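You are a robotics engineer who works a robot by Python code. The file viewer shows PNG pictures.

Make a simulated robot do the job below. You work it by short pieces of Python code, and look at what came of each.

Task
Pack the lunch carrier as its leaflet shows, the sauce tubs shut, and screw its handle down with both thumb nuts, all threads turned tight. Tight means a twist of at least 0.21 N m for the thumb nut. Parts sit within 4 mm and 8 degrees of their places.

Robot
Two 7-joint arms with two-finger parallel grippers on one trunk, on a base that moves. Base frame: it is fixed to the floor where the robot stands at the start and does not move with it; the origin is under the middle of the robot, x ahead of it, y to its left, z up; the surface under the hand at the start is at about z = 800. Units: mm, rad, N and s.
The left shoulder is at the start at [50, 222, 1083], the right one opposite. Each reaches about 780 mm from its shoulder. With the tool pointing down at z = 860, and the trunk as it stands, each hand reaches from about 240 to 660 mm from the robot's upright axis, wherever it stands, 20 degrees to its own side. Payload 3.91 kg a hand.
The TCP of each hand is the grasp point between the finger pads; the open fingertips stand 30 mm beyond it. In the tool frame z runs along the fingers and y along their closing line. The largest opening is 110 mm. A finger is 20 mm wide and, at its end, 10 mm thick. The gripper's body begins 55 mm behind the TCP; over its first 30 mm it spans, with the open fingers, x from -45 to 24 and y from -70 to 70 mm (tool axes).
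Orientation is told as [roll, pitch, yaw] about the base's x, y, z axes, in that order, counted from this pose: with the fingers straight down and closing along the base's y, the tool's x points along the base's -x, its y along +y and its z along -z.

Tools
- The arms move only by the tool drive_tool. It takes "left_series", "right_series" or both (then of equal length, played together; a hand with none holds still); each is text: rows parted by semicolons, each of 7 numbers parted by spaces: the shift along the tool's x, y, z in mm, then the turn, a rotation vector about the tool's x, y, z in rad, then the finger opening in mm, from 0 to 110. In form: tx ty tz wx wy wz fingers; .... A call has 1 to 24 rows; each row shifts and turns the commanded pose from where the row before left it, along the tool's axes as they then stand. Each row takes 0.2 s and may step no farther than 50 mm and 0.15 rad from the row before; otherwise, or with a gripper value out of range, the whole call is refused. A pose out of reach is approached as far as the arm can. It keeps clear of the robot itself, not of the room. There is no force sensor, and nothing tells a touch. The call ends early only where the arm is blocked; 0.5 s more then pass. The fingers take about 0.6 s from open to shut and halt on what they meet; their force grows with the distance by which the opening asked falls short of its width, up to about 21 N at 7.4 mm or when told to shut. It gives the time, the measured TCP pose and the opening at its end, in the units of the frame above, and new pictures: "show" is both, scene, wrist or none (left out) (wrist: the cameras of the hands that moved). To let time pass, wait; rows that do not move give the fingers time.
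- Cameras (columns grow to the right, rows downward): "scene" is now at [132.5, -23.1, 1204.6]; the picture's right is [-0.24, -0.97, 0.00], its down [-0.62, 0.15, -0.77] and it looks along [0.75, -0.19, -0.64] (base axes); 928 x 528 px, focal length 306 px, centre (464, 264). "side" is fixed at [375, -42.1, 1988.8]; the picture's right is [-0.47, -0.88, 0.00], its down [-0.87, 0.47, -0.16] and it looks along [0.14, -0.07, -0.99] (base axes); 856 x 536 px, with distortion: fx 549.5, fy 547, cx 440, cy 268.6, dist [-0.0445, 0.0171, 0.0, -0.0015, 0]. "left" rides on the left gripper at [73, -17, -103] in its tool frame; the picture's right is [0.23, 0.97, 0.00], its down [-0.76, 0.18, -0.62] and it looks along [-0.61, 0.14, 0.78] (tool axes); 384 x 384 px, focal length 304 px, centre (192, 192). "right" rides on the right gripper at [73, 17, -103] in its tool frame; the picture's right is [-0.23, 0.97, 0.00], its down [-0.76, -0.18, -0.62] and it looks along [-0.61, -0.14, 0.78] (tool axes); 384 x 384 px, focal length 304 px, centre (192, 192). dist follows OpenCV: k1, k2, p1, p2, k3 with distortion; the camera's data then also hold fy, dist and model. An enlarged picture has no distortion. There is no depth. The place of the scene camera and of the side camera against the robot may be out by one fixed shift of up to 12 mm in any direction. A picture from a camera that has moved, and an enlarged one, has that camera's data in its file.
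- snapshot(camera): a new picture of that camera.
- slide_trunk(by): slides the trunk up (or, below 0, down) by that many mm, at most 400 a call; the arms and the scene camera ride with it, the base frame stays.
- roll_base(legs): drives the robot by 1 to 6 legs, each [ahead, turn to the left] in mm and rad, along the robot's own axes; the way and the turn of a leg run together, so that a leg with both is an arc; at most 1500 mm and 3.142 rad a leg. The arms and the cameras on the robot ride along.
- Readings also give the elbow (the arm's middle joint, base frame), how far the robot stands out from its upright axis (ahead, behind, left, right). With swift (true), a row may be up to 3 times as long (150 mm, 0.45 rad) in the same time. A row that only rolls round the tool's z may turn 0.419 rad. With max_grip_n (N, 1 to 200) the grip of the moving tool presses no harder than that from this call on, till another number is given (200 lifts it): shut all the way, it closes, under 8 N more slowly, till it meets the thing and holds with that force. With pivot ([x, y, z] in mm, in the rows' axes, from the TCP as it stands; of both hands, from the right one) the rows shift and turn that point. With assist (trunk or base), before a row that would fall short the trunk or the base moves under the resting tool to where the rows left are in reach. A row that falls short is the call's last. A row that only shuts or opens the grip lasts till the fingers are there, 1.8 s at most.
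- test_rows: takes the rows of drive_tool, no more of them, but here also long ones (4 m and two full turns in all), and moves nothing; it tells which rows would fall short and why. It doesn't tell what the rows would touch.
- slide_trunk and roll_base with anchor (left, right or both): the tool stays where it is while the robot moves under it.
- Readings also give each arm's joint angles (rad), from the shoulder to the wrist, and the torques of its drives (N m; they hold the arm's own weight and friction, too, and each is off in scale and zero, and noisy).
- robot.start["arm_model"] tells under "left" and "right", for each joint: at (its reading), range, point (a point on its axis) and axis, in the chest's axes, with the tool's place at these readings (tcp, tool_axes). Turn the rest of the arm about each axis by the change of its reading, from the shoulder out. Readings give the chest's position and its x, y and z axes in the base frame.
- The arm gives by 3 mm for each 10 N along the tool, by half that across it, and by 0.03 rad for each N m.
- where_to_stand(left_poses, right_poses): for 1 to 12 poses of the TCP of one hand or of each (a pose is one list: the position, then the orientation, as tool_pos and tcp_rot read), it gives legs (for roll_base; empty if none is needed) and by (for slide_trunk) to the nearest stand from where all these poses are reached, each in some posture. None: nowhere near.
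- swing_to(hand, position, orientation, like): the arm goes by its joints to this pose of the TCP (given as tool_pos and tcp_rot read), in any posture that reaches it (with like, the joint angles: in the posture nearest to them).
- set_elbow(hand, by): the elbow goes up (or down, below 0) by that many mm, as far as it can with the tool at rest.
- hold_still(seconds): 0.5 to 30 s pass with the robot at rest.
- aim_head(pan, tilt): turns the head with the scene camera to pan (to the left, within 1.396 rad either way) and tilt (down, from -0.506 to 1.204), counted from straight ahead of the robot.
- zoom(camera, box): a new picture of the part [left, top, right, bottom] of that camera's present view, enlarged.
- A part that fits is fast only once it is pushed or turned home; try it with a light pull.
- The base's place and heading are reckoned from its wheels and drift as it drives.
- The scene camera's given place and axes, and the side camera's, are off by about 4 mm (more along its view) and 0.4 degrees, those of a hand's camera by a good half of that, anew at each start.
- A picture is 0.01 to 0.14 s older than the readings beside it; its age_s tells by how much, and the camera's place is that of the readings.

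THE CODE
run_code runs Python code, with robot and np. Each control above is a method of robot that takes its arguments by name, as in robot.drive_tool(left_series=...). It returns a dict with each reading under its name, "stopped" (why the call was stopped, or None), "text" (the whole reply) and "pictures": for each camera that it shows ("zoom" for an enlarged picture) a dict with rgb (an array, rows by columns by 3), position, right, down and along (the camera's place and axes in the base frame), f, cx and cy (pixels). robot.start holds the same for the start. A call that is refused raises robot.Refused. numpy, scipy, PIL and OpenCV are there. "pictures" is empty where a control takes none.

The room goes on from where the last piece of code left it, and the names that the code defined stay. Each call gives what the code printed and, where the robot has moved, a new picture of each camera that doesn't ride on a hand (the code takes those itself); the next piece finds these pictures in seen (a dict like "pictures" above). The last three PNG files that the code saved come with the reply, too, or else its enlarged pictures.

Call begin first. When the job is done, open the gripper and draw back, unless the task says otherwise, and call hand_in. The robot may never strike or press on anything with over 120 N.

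Request:
begin()

```text
The code runs in /workdir/runs/start0.
time_s: 0.0
left_tool_pos: [386.5, 115.3, 1118.7]
left_tcp_rot: [-0.001, 0.001, 0.001]
left_finger_gap: 109.9
left_joint angles: [1.925, 0.536, -1.258, 1.688, -1.176, 2.002, -1.854]
left_joint torques: [8.2, -0.23, 5.7, -2.5, 0.05, -0.03, -0.03]
left_elbow: [294.4, 356.5, 1181.6]
right_tool_pos: [333.1, -228.8, 1090.2]
right_tcp_rot: [-0.001, 0.0, -0.001]
right_finger_gap: 110.1
right_joint angles: [1.911, 0.976, -1.248, 2.019, -1.098, 2.011, -1.958]
right_joint torques: [9.79, -1.44, 4.94, -2.31, 0.09, 0.04, -0.24]
right_elbow: [220.9, -454.1, 1150.1]
trunk travel left (down, up): [-325.0, 157.0]
robot x, y, heading: [-1.1, 0.4, -0.001]
stands out: [432.0, 293.0, 426.0, 525.0]
chest position: [-0.2, 0.3, 1083.4]
chest axes: [[1.0, 0.0, 0.0], [0.0, 1.0, 0.0], [0.0, 0.0, 1.0]]
head pan, tilt: [-0.244, 0.695]
at 0 s; pictures: scene, side
```

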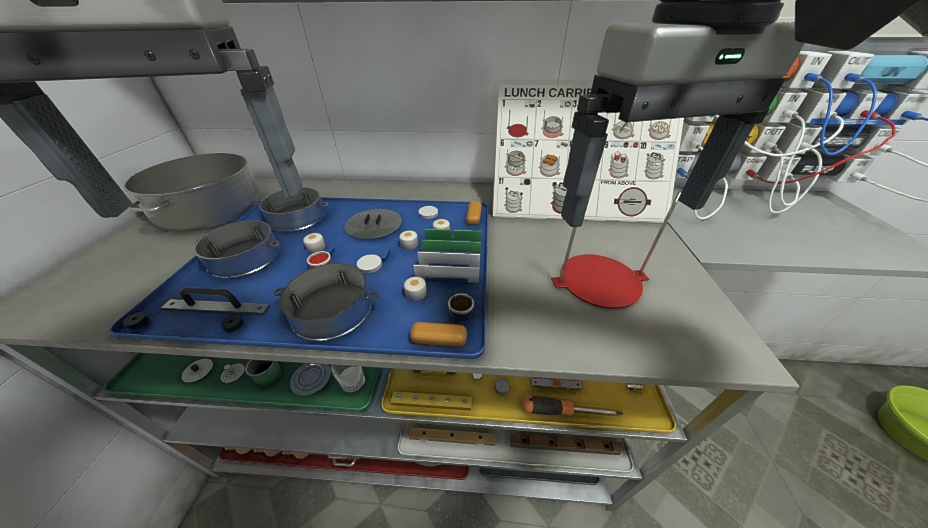

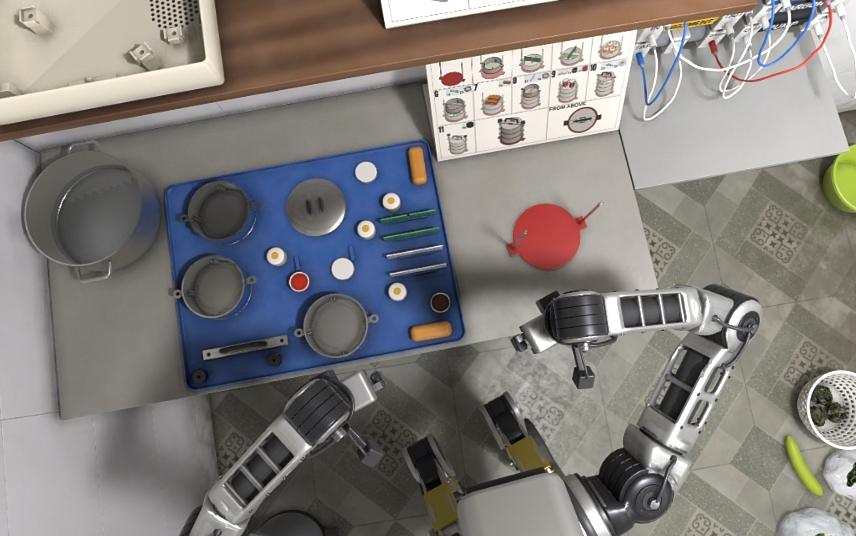

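```python
from PIL import Image
import cv2, json
print(robot.start.keys())
print(robot.start['arm_model'])
def save(p,name,scale=1):
    im=Image.fromarray(p['rgb'].astype(np.uint8))
    if scale!=1: im=im.resize((int(im.width*scale),int(im.height*scale)),Image.LANCZOS)
    im.save(name)
z=robot.zoom(camera='scene',box=[485,75,695,230]); print(z['text']); save(z['pictures']['zoom'],'a.png')
z=robot.zoom(camera='side',box=[420,20,640,170]); save(z['pictures']['zoom'],'b.png')
z=robot.zoom(camera='side',box=[150,120,480,400]); save(z['pictures']['zoom'],'c.png')
```

```text
dict_keys(['stopped', 'text', 'time_s', 'left_tool_pos', 'left_tcp_rot', 'left_finger_gap', 'left_joint angles', 'left_joint torques', 'left_elbow', 'right_tool_pos', 'right_tcp_rot', 'right_finger_gap', 'right_joint angles', 'right_joint torques', 'right_elbow', 'trunk travel left (down, up)', 'robot x, y, heading', 'stands out', 'chest position', 'chest axes', 'head pan, tilt', 'pictures', 'arm_model'])
{'left': {'at': [1.92492, 0.53634, -1.25873, 1.68686, -1.17635, 2.00242, -1.85337], 'range': [[-1.15192, 2.96706], [-0.40143, 2.56563], [-2.56563, 2.56563], [0.03491, 2.51327], [-2.86234, 2.86234], [-2.00713, 2.00713], [-3.00197, 3.00197]], 'point': [[50.0, 157.8, 0.0], [50.0, 222.2, 0.0], [122.0, 267.9, 26.6], [296.9, 358.0, 97.8], [337.2, 285.9, 143.4], [386.9, 115.2, 225.5], [386.9, 115.1, 170.5]], 'axis': [[0.0, -1.0, 0.0], [-0.3467, 0.0, 0.938], [-0.8062, -0.511, -0.298], [0.4772, -0.264, -0.8382], [-0.2539, 0.8717, -0.4191], [0.9601, 0.2797, 0.0], [-0.0002, 0.0008, 1.0]], 'slides': [False, False, False, False, False, False, False], 'tcp': [386.9, 115.0, 35.5], 'tool_axes': [[-1.0, -0.001, -0.0002], [-0.001, 1.0, -0.0008], [0.0002, -0.0008, -1.0]]}, 'right': {'at': [1.91096, 0.97599, -1.24721, 2.01917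, -1.09834, 2.00992, -1.95896], 'range': [[-1.15192, 2.96706], [-0.40143, 2.56563], [-2.56563, 2.56563], [0.03491, 2.51327], [-2.86234, 2.86234], [-2.00713, 2.00713], [-3.00197, 3.00197]], 'point': [[50.0, -157.8, 0.0], [50.0, -222.2, 0.0], [97.2, -296.2, 16.7], [219.9, -458.1, 66.9], [266.5, -391.2, 114.3], [333.5, -227.1, 197.6], [333.5, -227.1, 142.6]], 'axis': [[0.0, -1.0, 0.0], [0.3337, 0.0, -0.9427], [0.5282, -0.8282, 0.187], [-0.5647, -0.1782, 0.8058], [0.3424, 0.8378, 0.4252], [-0.9256, 0.3784, -0.0002], [0.0002, 0.0, -1.0]], 'slides': [False, False, False, False, False, False, False], 'tcp': [333.6, -227.1, 7.6], 'tool_axes': [[-1.0, 0.0, -0.0002], [0.0, 1.0, 0.0], [0.0002, 0.0, -1.0]]}}
3.41 times; it has an f, cx and cy of its own
at 0 s; pictures: a.png, b.png, c.png
```

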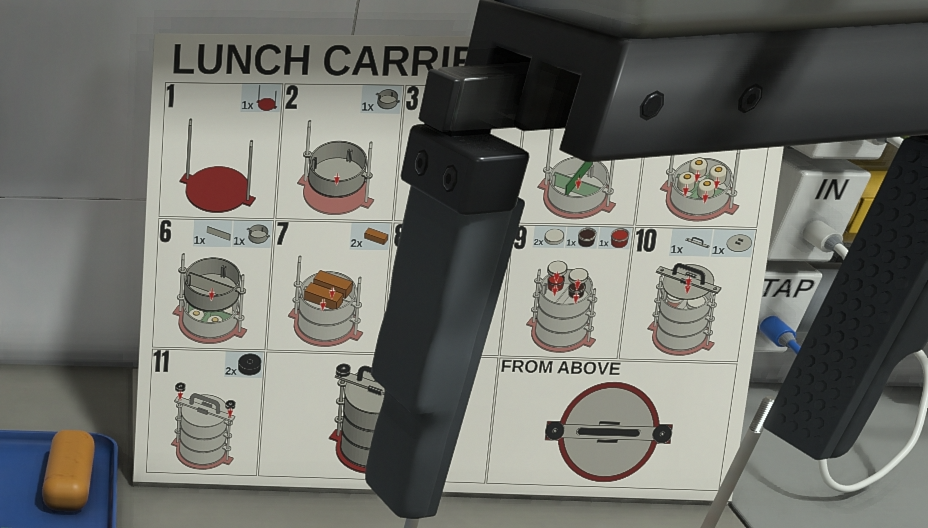

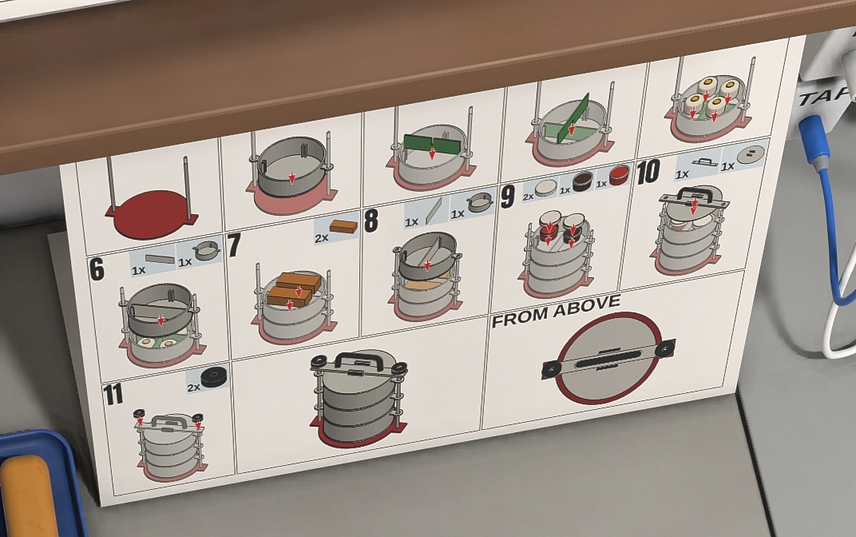

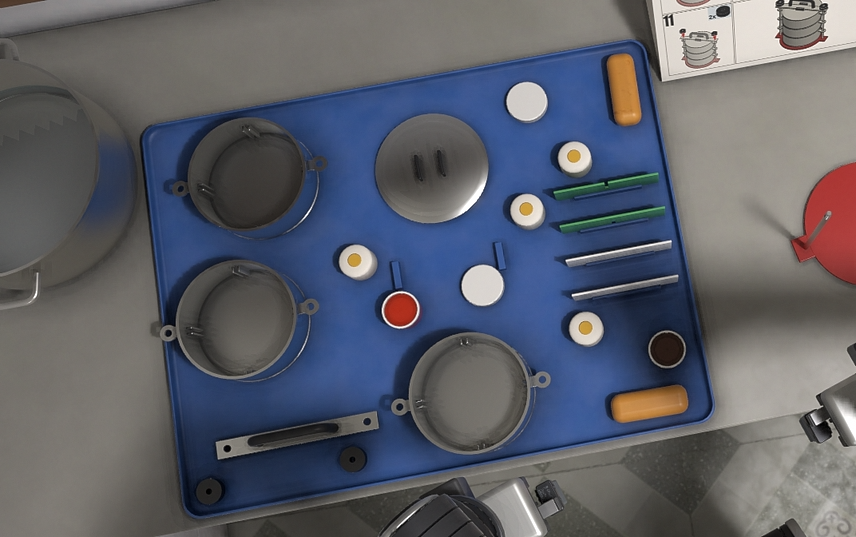

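```python
from scipy.spatial.transform import Rotation as Rot
import time
R0=np.diag([-1.,1,-1])
def rpy2R(r): return Rot.from_euler('xyz',r).as_matrix()@R0
def R2rpy(R): return Rot.from_matrix(R@R0.T).as_euler('xyz')
S={'last':robot.start}
def upd(r):
    if 'left_tool_pos' in r: S['last']=r
    return r
def pose(h):
    r=S['last']; return np.array(r[h+'_tool_pos'],float), rpy2R(r[h+'_tcp_rot'])
def gap(h): return S['last'][h+'_finger_gap']
G={'left':110,'right':110}
def mkrows(p0,R0_,targets,g0,step=45,astep=0.14):
    rows=[];p=p0.copy();R=R0_.copy()
    for (p1,R1,g) in targets:
        p1=np.array(p1,float)
        rv=Rot.from_matrix(R.T@R1).as_rotvec()
        n=max(1,int(np.ceil(max(np.linalg.norm(p1-p)/step,np.linalg.norm(rv)/astep))))
        ps=p.copy();Rs=R.copy()
        for i in range(1,n+1):
            pn=ps+(p1-ps)*i/n; Rn=Rs@Rot.from_rotvec(rv*i/n).as_matrix()
            t=R.T@(pn-p); w=Rot.from_matrix(R.T@Rn).as_rotvec()
            rows.append(list(t)+list(w)+[g]); p=pn;R=Rn
    return rows
def fmt(rows): return '; '.join(' '.join('%.4f'%v for v in r) for r in rows)
def state(h):
    r=S['last']; return f"{h} pos {r[h+'_tool_pos']} rot {r[h+'_tcp_rot']} gap {r[h+'_finger_gap']} t={r['time_s']}"
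def go(h,p=None,R=None,g=None,step=45,astep=0.14,show=None,quiet=False,**kw):
    p0,Rc=pose(h)
    if p is None: p=p0
    if R is None: R=Rc
    R=np.array(R,float)
    if R.shape==(3,): R=rpy2R(R)
    if g is not None: G[h]=g
    rows=mkrows(p0,Rc,[(p,R,G[h])],G[h],step,astep)
    for i in range(0,len(rows),24):
        a={h+'_series':fmt(rows[i:i+24])}
        if show: a['show']=show
        r=upd(robot.drive_tool(**a,**kw))
        if r['stopped']: print('STOPPED',r['stopped']); break
    if not quiet: print(state(h))
    return r
r=go('right',[300,-400,1110])
print(r['text'])
z=robot.zoom(camera='scene',box=[490,80,690,225]); save(z['pictures']['zoom'],'a.png')
z=robot.zoom(camera='scene',box=[495,95,595,180]); save(z['pictures']['zoom'],'b.png')
z=robot.zoom(camera='scene',box=[585,95,690,185]); save(z['pictures']['zoom'],'c.png')
```

```text
right pos [305.3, -382.8, 1107.0] rot [0.001, 0.0, -0.001] gap 110.1 t=1.5
time_s: 1.5
left_tool_pos: [386.6, 115.5, 1118.7]
left_tcp_rot: [-0.002, 0.001, 0.001]
left_finger_gap: 109.9
left_joint angles: [1.925, 0.536, -1.258, 1.686, -1.176, 2.002, -1.854]
left_joint torques: [8.41, -0.43, 5.84, -2.45, 0.02, -0.06, -0.04]
left_elbow: [294.4, 356.5, 1181.6]
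right_tool_pos: [305.3, -382.8, 1107.0]
right_tcp_rot: [0.001, 0.0, -0.001]
right_finger_gap: 110.1
right_joint angles: [2.946, 1.326, -2.349, 1.916, -1.101, 2.014, -2.567]
right_joint torques: [5.68, -8.94, 4.9, -2.18, 0.04, 0.11, -0.18]
right_elbow: [80.8, -506.1, 1163.8]
right hand out of reach, approached as far as the arm can: row 4 (row 4: joint 1, 6 at its end (1 is at the shoulder); short by 17.0 mm and 0.0 rad)
right joints allow a turn about the tool's z of: [5.585, -0.349]
trunk travel left (down, up): [-325.0, 157.0]
robot x, y, heading: [-1.1, 0.4, -0.001]
stands out: [432.0, 293.0, 426.0, 574.0]
chest position: [-0.2, 0.3, 1083.2]
chest axes: [[1.0, 0.0, 0.0], [0.0, 1.0, 0.0], [0.0, 0.0, 1.0]]
head pan, tilt: [-0.244, 0.695]
at 1 s; pictures: scene, side, a.png, b.png, c.png
```

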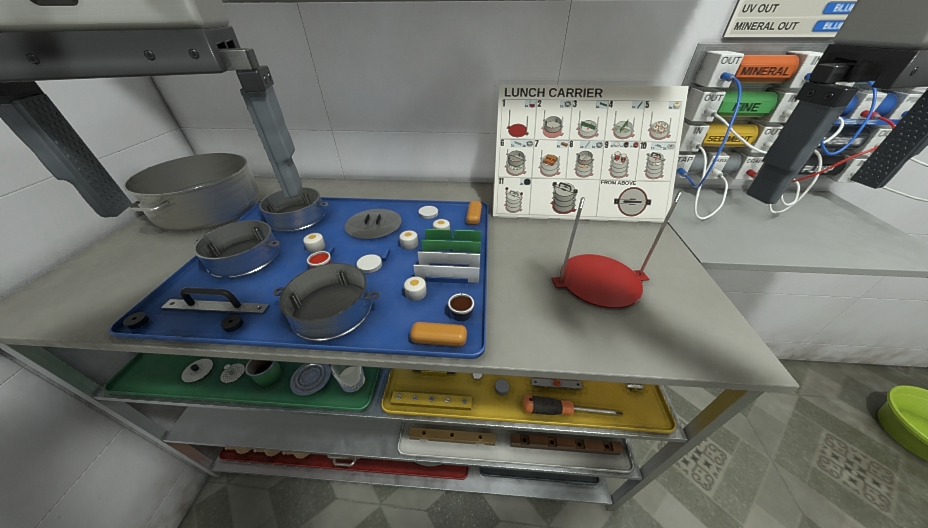

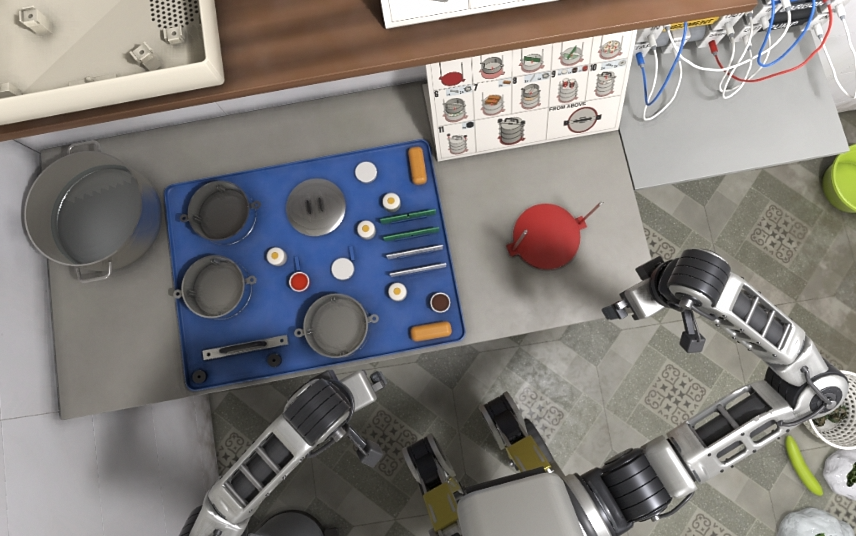

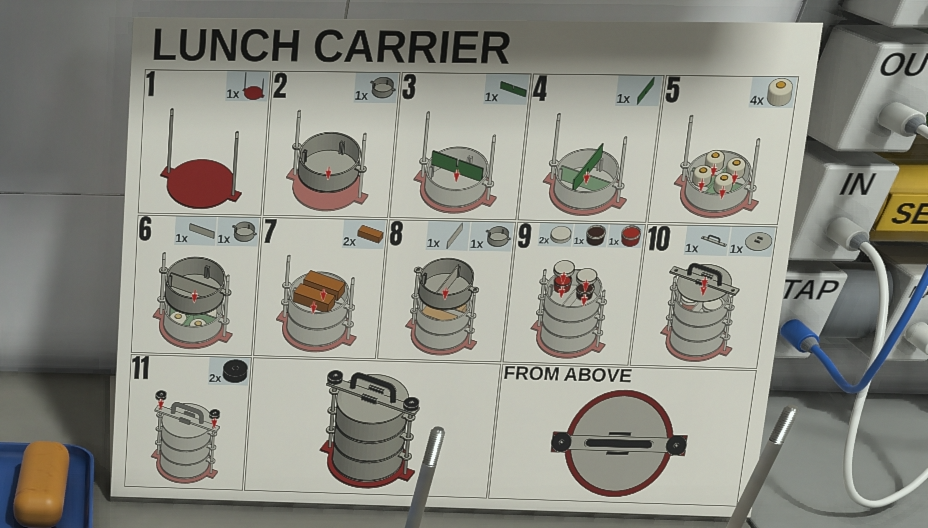

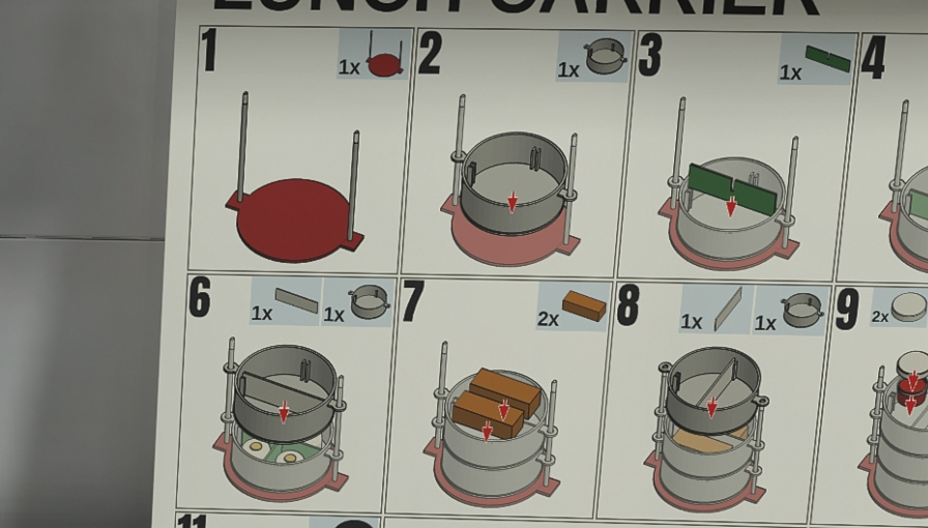

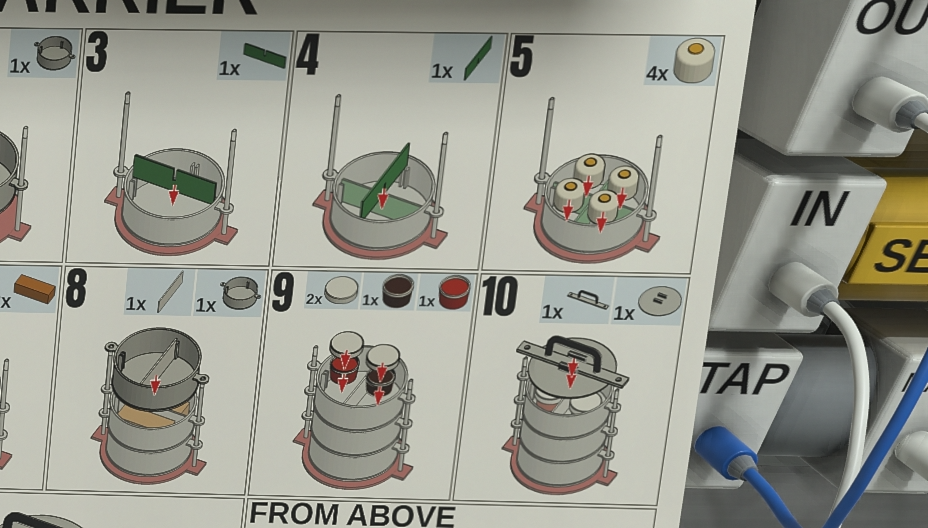

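```python
def zm(cam,box,name,scale=1):
    z=robot.zoom(camera=cam,box=box)['pictures']['zoom']; save(z,name,scale); return z
za=zm('scene',[350,190,505,300],'a.png')
zb=zm('scene',[260,245,415,345],'b.png')
zc=zm('scene',[180,180,335,285],'c.png')
```

```text
at 1 s; pictures: a.png, b.png, c.png
```

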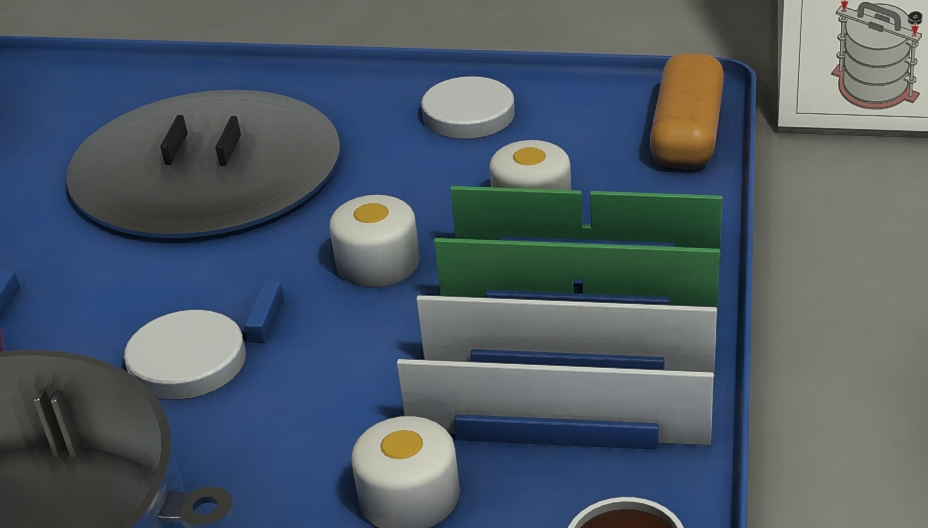

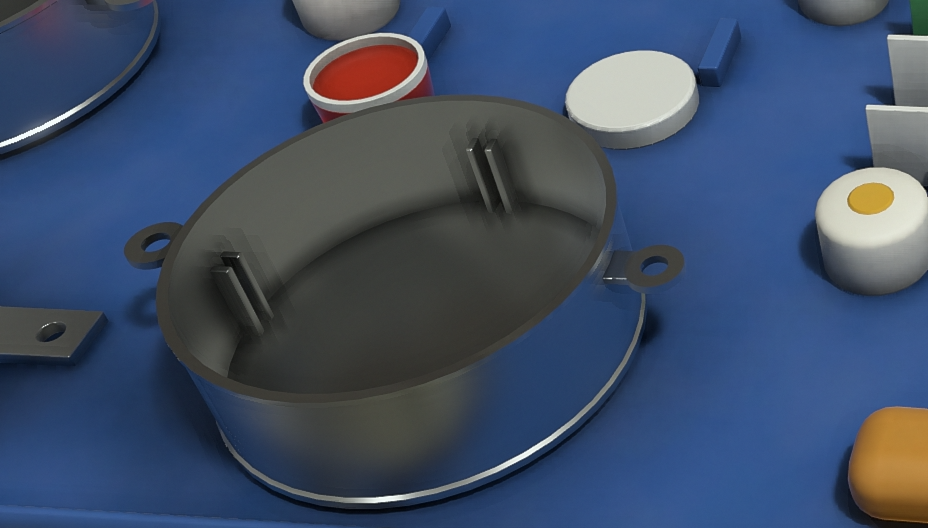

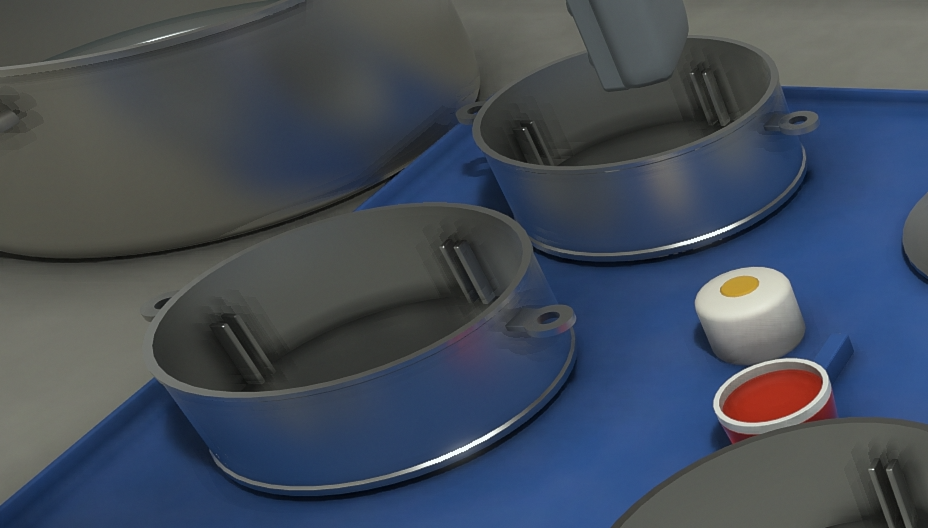

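```python
zd=zm('side',[340,190,470,290],'a.png')
ze=zm('side',[255,250,400,365],'b.png')
zf=zm('side',[165,175,310,325],'c.png')
print({k:v for k,v in zd.items() if k!='rgb'})
print({k:v for k,v in seen['side'].items() if k!='rgb'})
print({k:v for k,v in seen['scene'].items() if k!='rgb'})
```

```text
{'position': array([ 375. ,  -42.1, 1988.8]), 'right': array([-0.4724, -0.8814,  0.    ]), 'down': array([-0.8705,  0.4665, -0.1568]), 'along': array([ 0.1382, -0.0741, -0.9876]), 'f': 2930.6, 'cx': 614.6, 'cy': 421.8, 'age_s': 0.119}
{'position': array([ 375. ,  -42.1, 1988.8]), 'right': array([-0.4724, -0.8814,  0.    ]), 'down': array([-0.8705,  0.4665, -0.1568]), 'along': array([ 0.1382, -0.0741, -0.9876]), 'f': 549.5, 'cx': 440.0, 'cy': 268.6, 'fy': 547.0, 'dist': array([-0.0445,  0.0171,  0.    , -0.0015,  0.    ]), 'model': 'radial', 'age_s': 0.119}
{'position': array([ 132.5,  -23. , 1204.4]), 'right': array([-0.2413, -0.9704,  0.    ]), 'down': array([-0.6212,  0.1545, -0.7683]), 'along': array([ 0.7456, -0.1854, -0.6401]), 'f': 305.5, 'cx': 464.0, 'cy': 264.0, 'age_s': 0.015}
at 1 s; pictures: a.png, b.png, c.png
```

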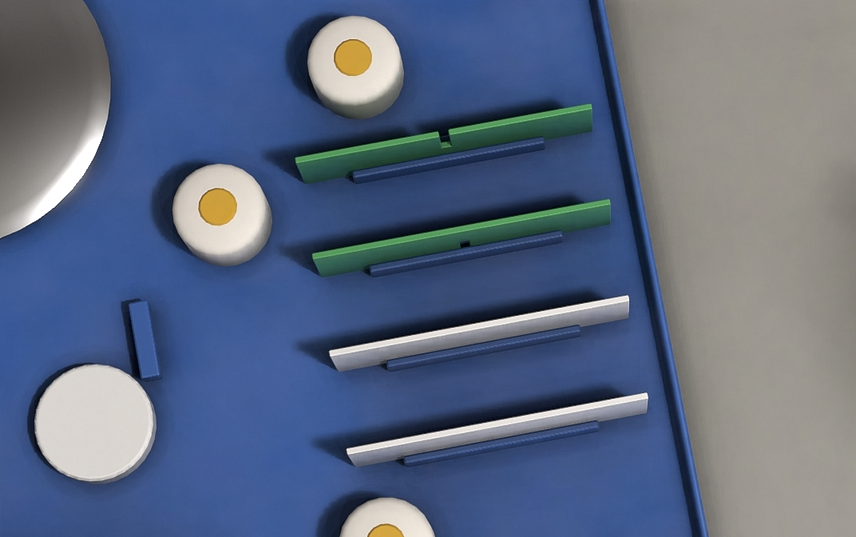

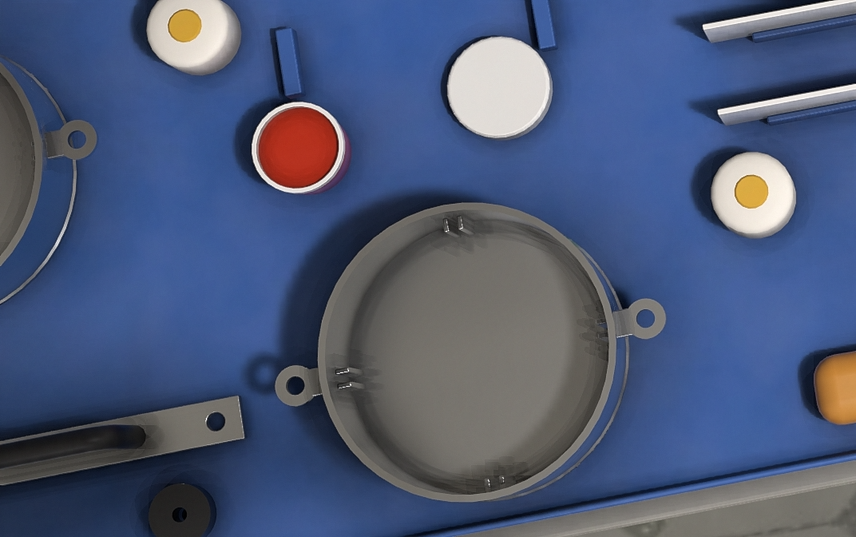

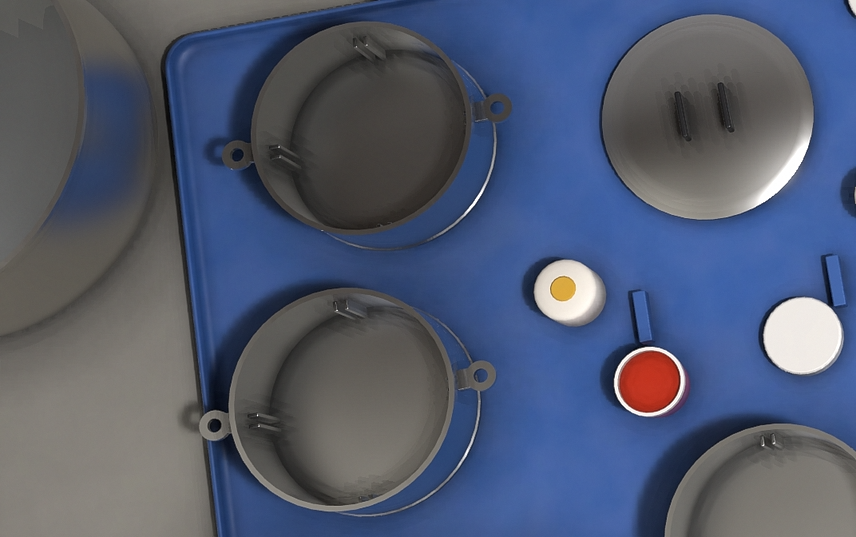

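```python
def ray(p,u,v):
    if 'dist' in p and p['dist'] is not None:
        K=np.array([[p['f'],0,p['cx']],[0,p['fy'],p['cy']],[0,0,1]])
        x,y=cv2.undistortPoints(np.array([[[u,v]]],float),K,np.array(p['dist']))[0,0]
    else:
        x=(u-p['cx'])/p['f']; y=(v-p['cy'])/p['f']
    d=np.array(p['right'])*x+np.array(p['down'])*y+np.array(p['along'])
    return np.array(p['position'],float), d/np.linalg.norm(d)
def onz(p,u,v,z):
    o,d=ray(p,u,v); return o+d*(z-o[2])/d[2]
def tri(*obs):
    A=np.zeros((3,3));b=np.zeros(3);rs=[]
    for (p,u,v) in obs:
        o,d=ray(p,u,v); M=np.eye(3)-np.outer(d,d); A+=M;b+=M@o; rs.append((o,M))
    X=np.linalg.solve(A,b)
    return X,[round(float(np.linalg.norm(M@(X-o))),1) for o,M in rs]
def proj(p,X):
    X=np.atleast_2d(np.array(X,float))-np.array(p['position'])
    x=X@np.array(p['right']);y=X@np.array(p['down']);z=X@np.array(p['along'])
    x=x/z;y=y/z
    if 'dist' in p and p['dist'] is not None:
        k1,k2,p1,p2,k3=p['dist'];r2=x*x+y*y;c=1+k1*r2+k2*r2*r2+k3*r2**3
        x,y=x*c+2*p1*x*y+p2*(r2+2*x*x), y*c+p1*(r2+2*y*y)+2*p2*x*y
        return np.c_[x*p['f']+p['cx'],y*p['fy']+p['cy']]
    return np.c_[x*p['f']+p['cx'],y*p['f']+p['cy']]
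np.set_printoptions(precision=1,suppress=True,linewidth=160)
for n,a,b in [('egg far',(za,529,156),(zd,352,57)),('egg mid',(za,371,212),(zd,217,206)),('egg near',(za,401,444),(ze,751,191)),
  ('g1 L',(za,452,187),(zd,296,158)),('g1 R',(za,722,196),(zd,591,105)),('g2 L',(za,436,239),(zd,313,255)),('g2 R',(za,719,250),(zd,610,201)),
  ('w1 L',(za,417,297),(zd,330,353)),('w1 R',(za,716,309),(zd,628,298)),('w2 L',(za,398,361),(zd,347,451)),('w2 R',(za,713,375),(zd,647,396)),
  ('tinA earL',(zb,158,243),(ze,295,385)),('tinA earR',(zb,654,265),(ze,645,318)),('cap1',(zb,632,90),(ze,499,86)),('red',(zb,365,70),(ze,298,147)),
  ('tinB earR',(zc,549,318),(zf,482,375)),('tinC earR',(zc,799,120),(zf,497,107)),('egg L',(zc,739,286),(zf,563,288)),
  ('handle hole',(zb,51,331),(ze,215,421))]:
    print(n,*tri(a,b))
zg=zm('scene',[535,185,690,315],'a.png')
zh=zm('side',[490,185,620,280],'b.png')
zi=zm('scene',[115,265,275,350],'c.png')
```

```text
egg far [ 718.8 -110.3  834.5] [4.9, 4.9]
egg mid [689.9 -33.5 834.2] [4.6, 4.6]
egg near [536.9 -29.3 833. ] [3.7, 3.7]
g1 L [690.3 -70.6 841.5] [4.6, 4.6]
g1 R [ 652.5 -185.2  842.9] [4.7, 4.7]
g2 L [651.7 -58.2 841.6] [4.4, 4.4]
g2 R [ 614.2 -173.   842.5] [4.3, 4.3]
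w1 L [613.2 -45.5 841.4] [4.0, 4.0]
w1 R [ 575.9 -160.6  842.3] [4.3, 4.3]
w2 L [575.2 -33.3 841. ] [4.0, 4.0]
w2 R [ 537.5 -148.4  841.8] [4.1, 4.1]
tinA earL [555.4 190.6 845.8] [3.8, 3.8]
tinA earR [507.   39.  847.2] [3.5, 3.5]
cap1 [639.8  51.6 813.5] [4.2, 4.2]
red [655.1 144.8 829.2] [4.1, 4.1]
tinB earR [701.3 227.9 847.5] [4.1, 4.1]
tinC earR [845.2 148.7 848.3] [5.2, 5.2]
egg L [730.1 165.2 833. ] [4.3, 4.3]
handle hole [564.1 238.1 808.1] [3.8, 3.8]
at 1 s; pictures: a.png, b.png, c.png
```

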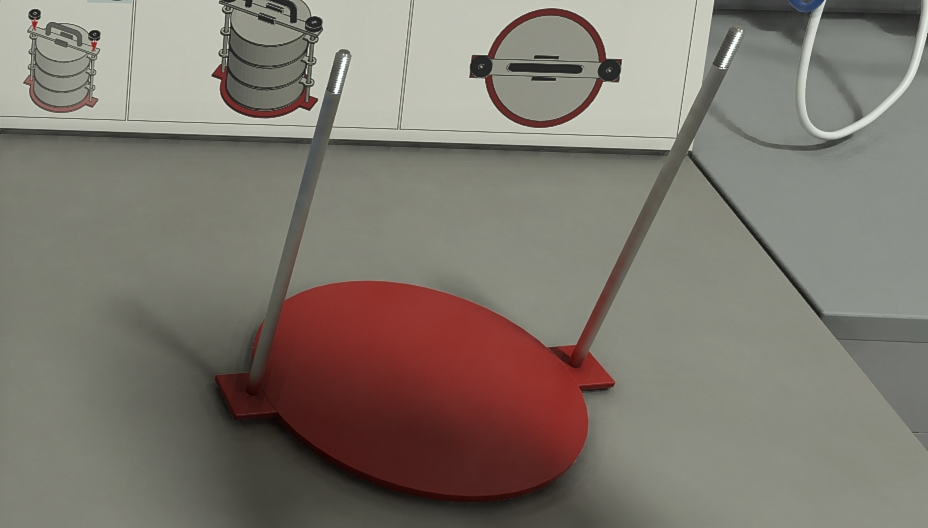

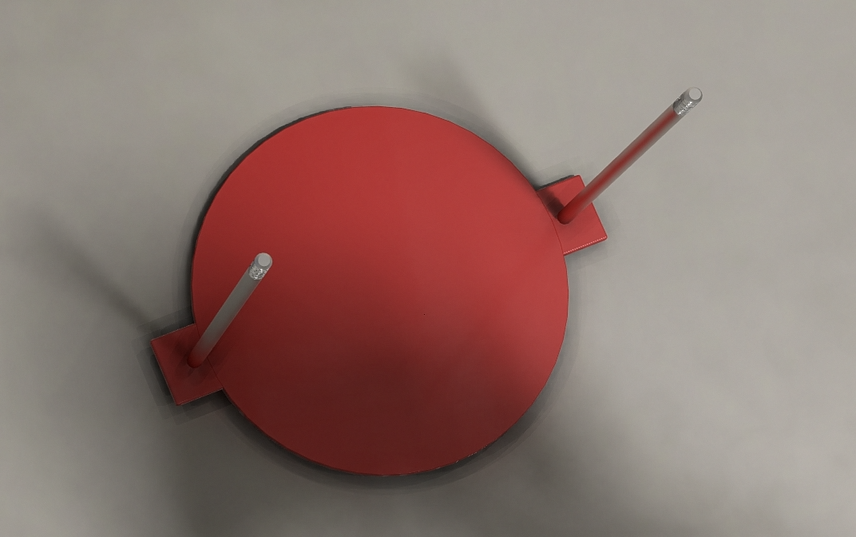

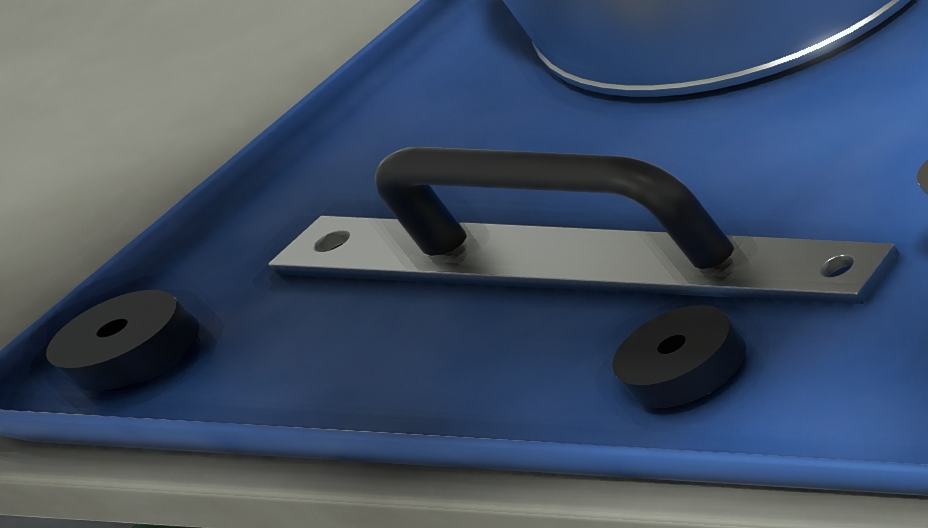

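```python
for n,a,b in [('rodL top',(zg,344,52),(zh,264,260)),('rodR top',(zg,737,30),(zh,694,94)),('rodL foot',(zg,254,390),(zh,195,362)),('rodR foot',(zg,576,363),(zh,566,217)),('nut1',(zi,671,344),(ze,179,514))]:
    print(n,*tri(a,b))
pl=robot.snapshot(camera='left')['pictures']['left']; save(pl,'a.png',2)
pr=robot.snapshot(camera='right')['pictures']['right']; save(pr,'b.png',2)
print({k:v for k,v in pl.items() if k!='rgb'})
print({k:v for k,v in pr.items() if k!='rgb'})
for u,v in [(60,417),(465,345),(655,285),(622,120),(40,150),(165,187),(428,140),(188,388)]:
    print(u,v,onz(seen['side'],u,v,800))
```

```text
rodL top [ 500.7 -297.5  983.3] [4.0, 4.0]
rodR top [ 481.  -454.2  983.2] [4.5, 4.5]
rodL foot [ 499.6 -297.4  811.3] [4.6, 4.6]
rodR foot [ 480.2 -454.3  811.7] [5.0, 5.0]
nut1 [532.5 268.7 817.8] [3.5, 3.5]
{'position': array([ 314.2,   98. , 1221.4]), 'right': array([-0.2,  1. , -0. ]), 'down': array([0.8, 0.2, 0.6]), 'along': array([ 0.6,  0.1, -0.8]), 'f': 304.3, 'cx': 192.0, 'cy': 192.0, 'age_s': 0.04}
{'position': array([ 232.7, -367.2, 1208.7]), 'right': array([0.2, 1. , 0. ]), 'down': array([ 0.8, -0.2,  0.6]), 'along': array([ 0.6, -0.1, -0.8]), 'f': 304.3, 'cx': 192.0, 'cy': 192.0, 'age_s': 0.042}
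60 417 [640.2 735.7 800. ]
465 345 [369.1 -99.9 800. ]
655 285 [ 285.8 -530.6  800. ]
622 120 [ 650.3 -667.2  800. ]
40 150 [1223.6  551.2  800. ]
165 187 [1001.2  328.6  800. ]
428 140 [ 817.2 -248.2  800. ]
188 388 [566.8 465.3 800. ]
at 1 s; pictures: a.png, b.png
```

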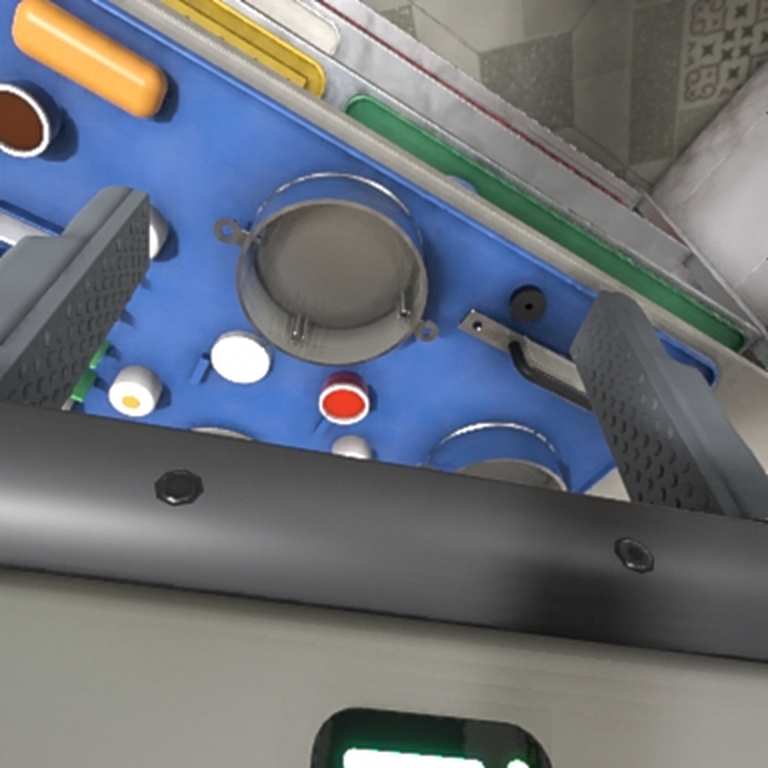

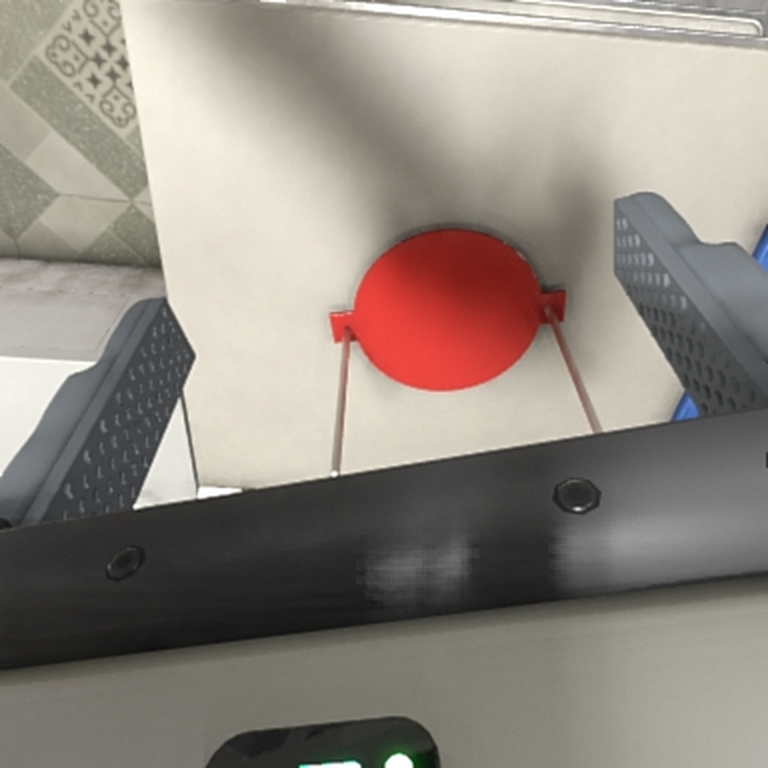

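```python
r=upd(robot.aim_head(pan=0,tilt=1.2)); ps=r['pictures']['scene']; save(ps,'a.png')
print({k:np.round(v,3).tolist() if k!='rgb' else 0 for k,v in ps.items()})
zj=zm('side',[340,330,700,536],'b.png')
print(robot.where_to_stand(right_poses=[[490,-376,860,0,0,-0.12],[490,-376,1050,0,0,-0.12]])['text'])
print(robot.where_to_stand(left_poses=[[810,245,850,0,0,1.2]])['text'])
print(robot.where_to_stand(right_poses=[[810,245,850,0,0,1.2]])['text'])
```

```text
{'position': [100.8, 0.0, 1164.2], 'right': [0.001, -1.0, 0.0], 'down': [-0.932, -0.001, -0.363], 'along': [0.363, 0.0, -0.932], 'f': 305.5, 'cx': 464.0, 'cy': 264.0, 'age_s': 0.021, 'rgb': 0}
legs: [[75.0, 0.0]]
by: 0.0
legs: [[0.0, 0.983], [270.4, 0.0], [0.0, -2.03]]
by: 0.0
legs: [[0.0, 0.983], [270.4, 0.0], [0.0, 0.065]]
by: 0.0
at 3 s; pictures: scene, side, a.png, b.png
```

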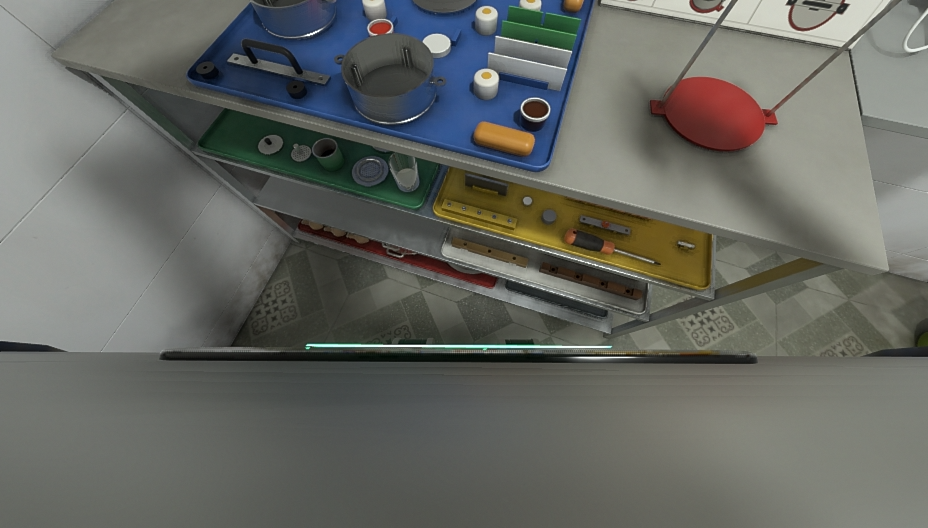

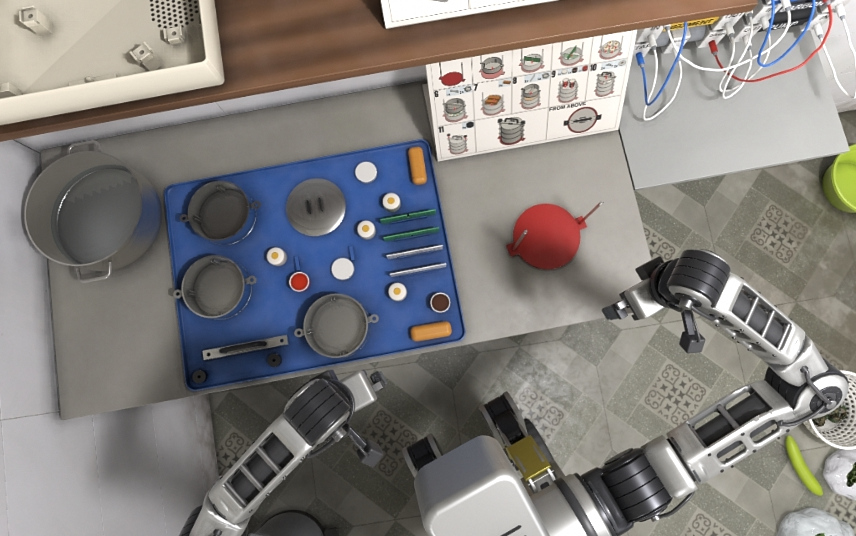

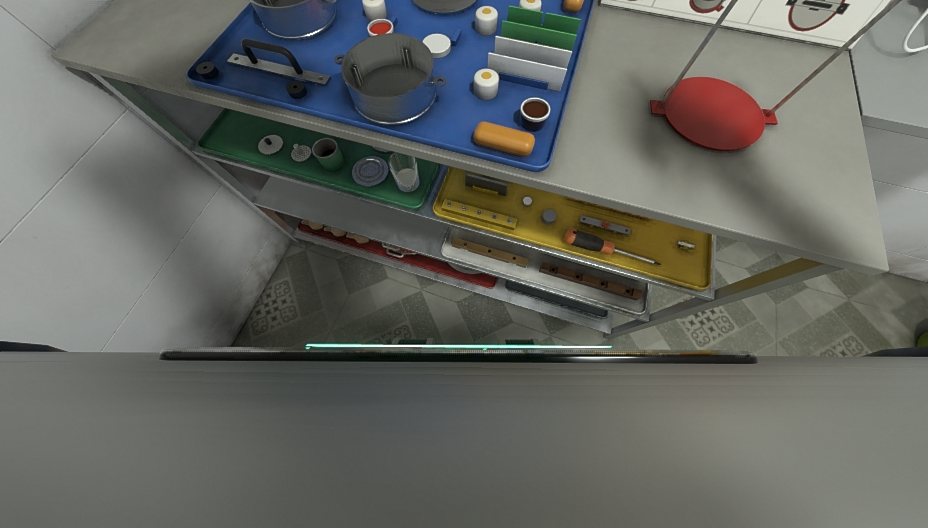

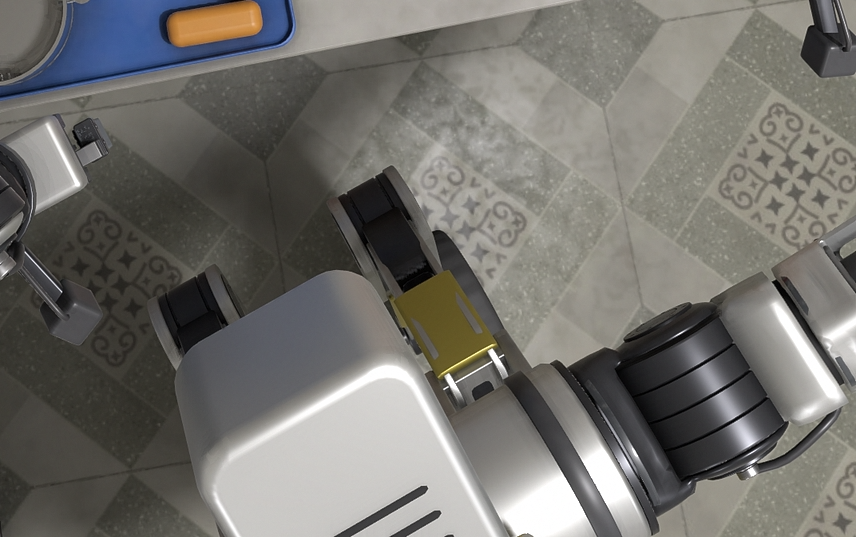

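```python
print(tri((ps,412,340),(zj,190,272)),tri((ps,520,340),(zj,365,178)))
# table edge, shelves
sd=seen['side']
print('table corner FL',tri((ps,52,57),(sd,60,417)))
print('table FR',onz(ps,888,271,800))
for uv in [(52,57),(300,122),(550,187),(888,271)]: print(onz(ps,*uv,800))
AM=robot.start['arm_model']
def fk(h,q,full=False):
    m=AM[h]; R=np.eye(3); t=np.zeros(3); pts=[];axs=[]
    for i in range(7):
        a=np.array(m['axis'][i]);a=a/np.linalg.norm(a);p=np.array(m['point'][i])
        pts.append(R@p+t);axs.append(R@a)
        Ri=Rot.from_rotvec(a*(q[i]-m['at'][i])).as_matrix()
        t=t+R@(p-Ri@p); R=R@Ri
    P=R@np.array(m['tcp'])+t; Rt=R@np.array(m['tool_axes']).T
    return (P,Rt,np.array(pts),np.array(axs)) if full else (P,Rt)
print(fk('right',S['last']['right_joint angles']), S['last']['right_tool_pos'])
P,Rt,pts,axs=fk('right',AM['right']['at'],True)
print(np.linalg.norm(pts[3]-pts[1]),np.linalg.norm(pts[5]-pts[3]),np.linalg.norm(P-pts[5]))
```

```text
(array([200. , 118.9, 408. ]), [7.4, 7.4]) (array([ 198.6, -128.1,  424.1]), [5.1, 5.1])
table corner FL (array([643.9, 741.2, 789. ]), [2.0, 2.0])
table FR [ 233.9 -537.6  800. ]
[628.6 717.2 800. ]
[480.8 256.8 800. ]
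[ 360.3 -121.8  800. ]
[ 233.9 -537.6  800. ]
(array([ 305.5, -382.9,   23.5]), array([[-1.,  0.,  0.],
       [ 0.,  1.,  0.],
       [-0.,  0., -1.]])) [305.3, -382.5, 1107.0]
298.312638015891 288.70131624223677 190.00002631578766
at 3 s; pictures: none, as the robot has not moved
```

```python
r=upd(robot.aim_head(pan=-0.3,tilt=0.1)); p1=r['pictures']['scene']; save(p1,'a.png')
r=upd(robot.aim_head(pan=1.39,tilt=0.7)); p2=r['pictures']['scene']; save(p2,'b.png')
r=upd(robot.aim_head(pan=-1.39,tilt=0.7)); p3=r['pictures']['scene']; save(p3,'c.png')
r=upd(robot.aim_head(pan=-0.3,tilt=0.7))
```

```text
at 11 s; pictures: scene, side, a.png, b.png, c.png
```

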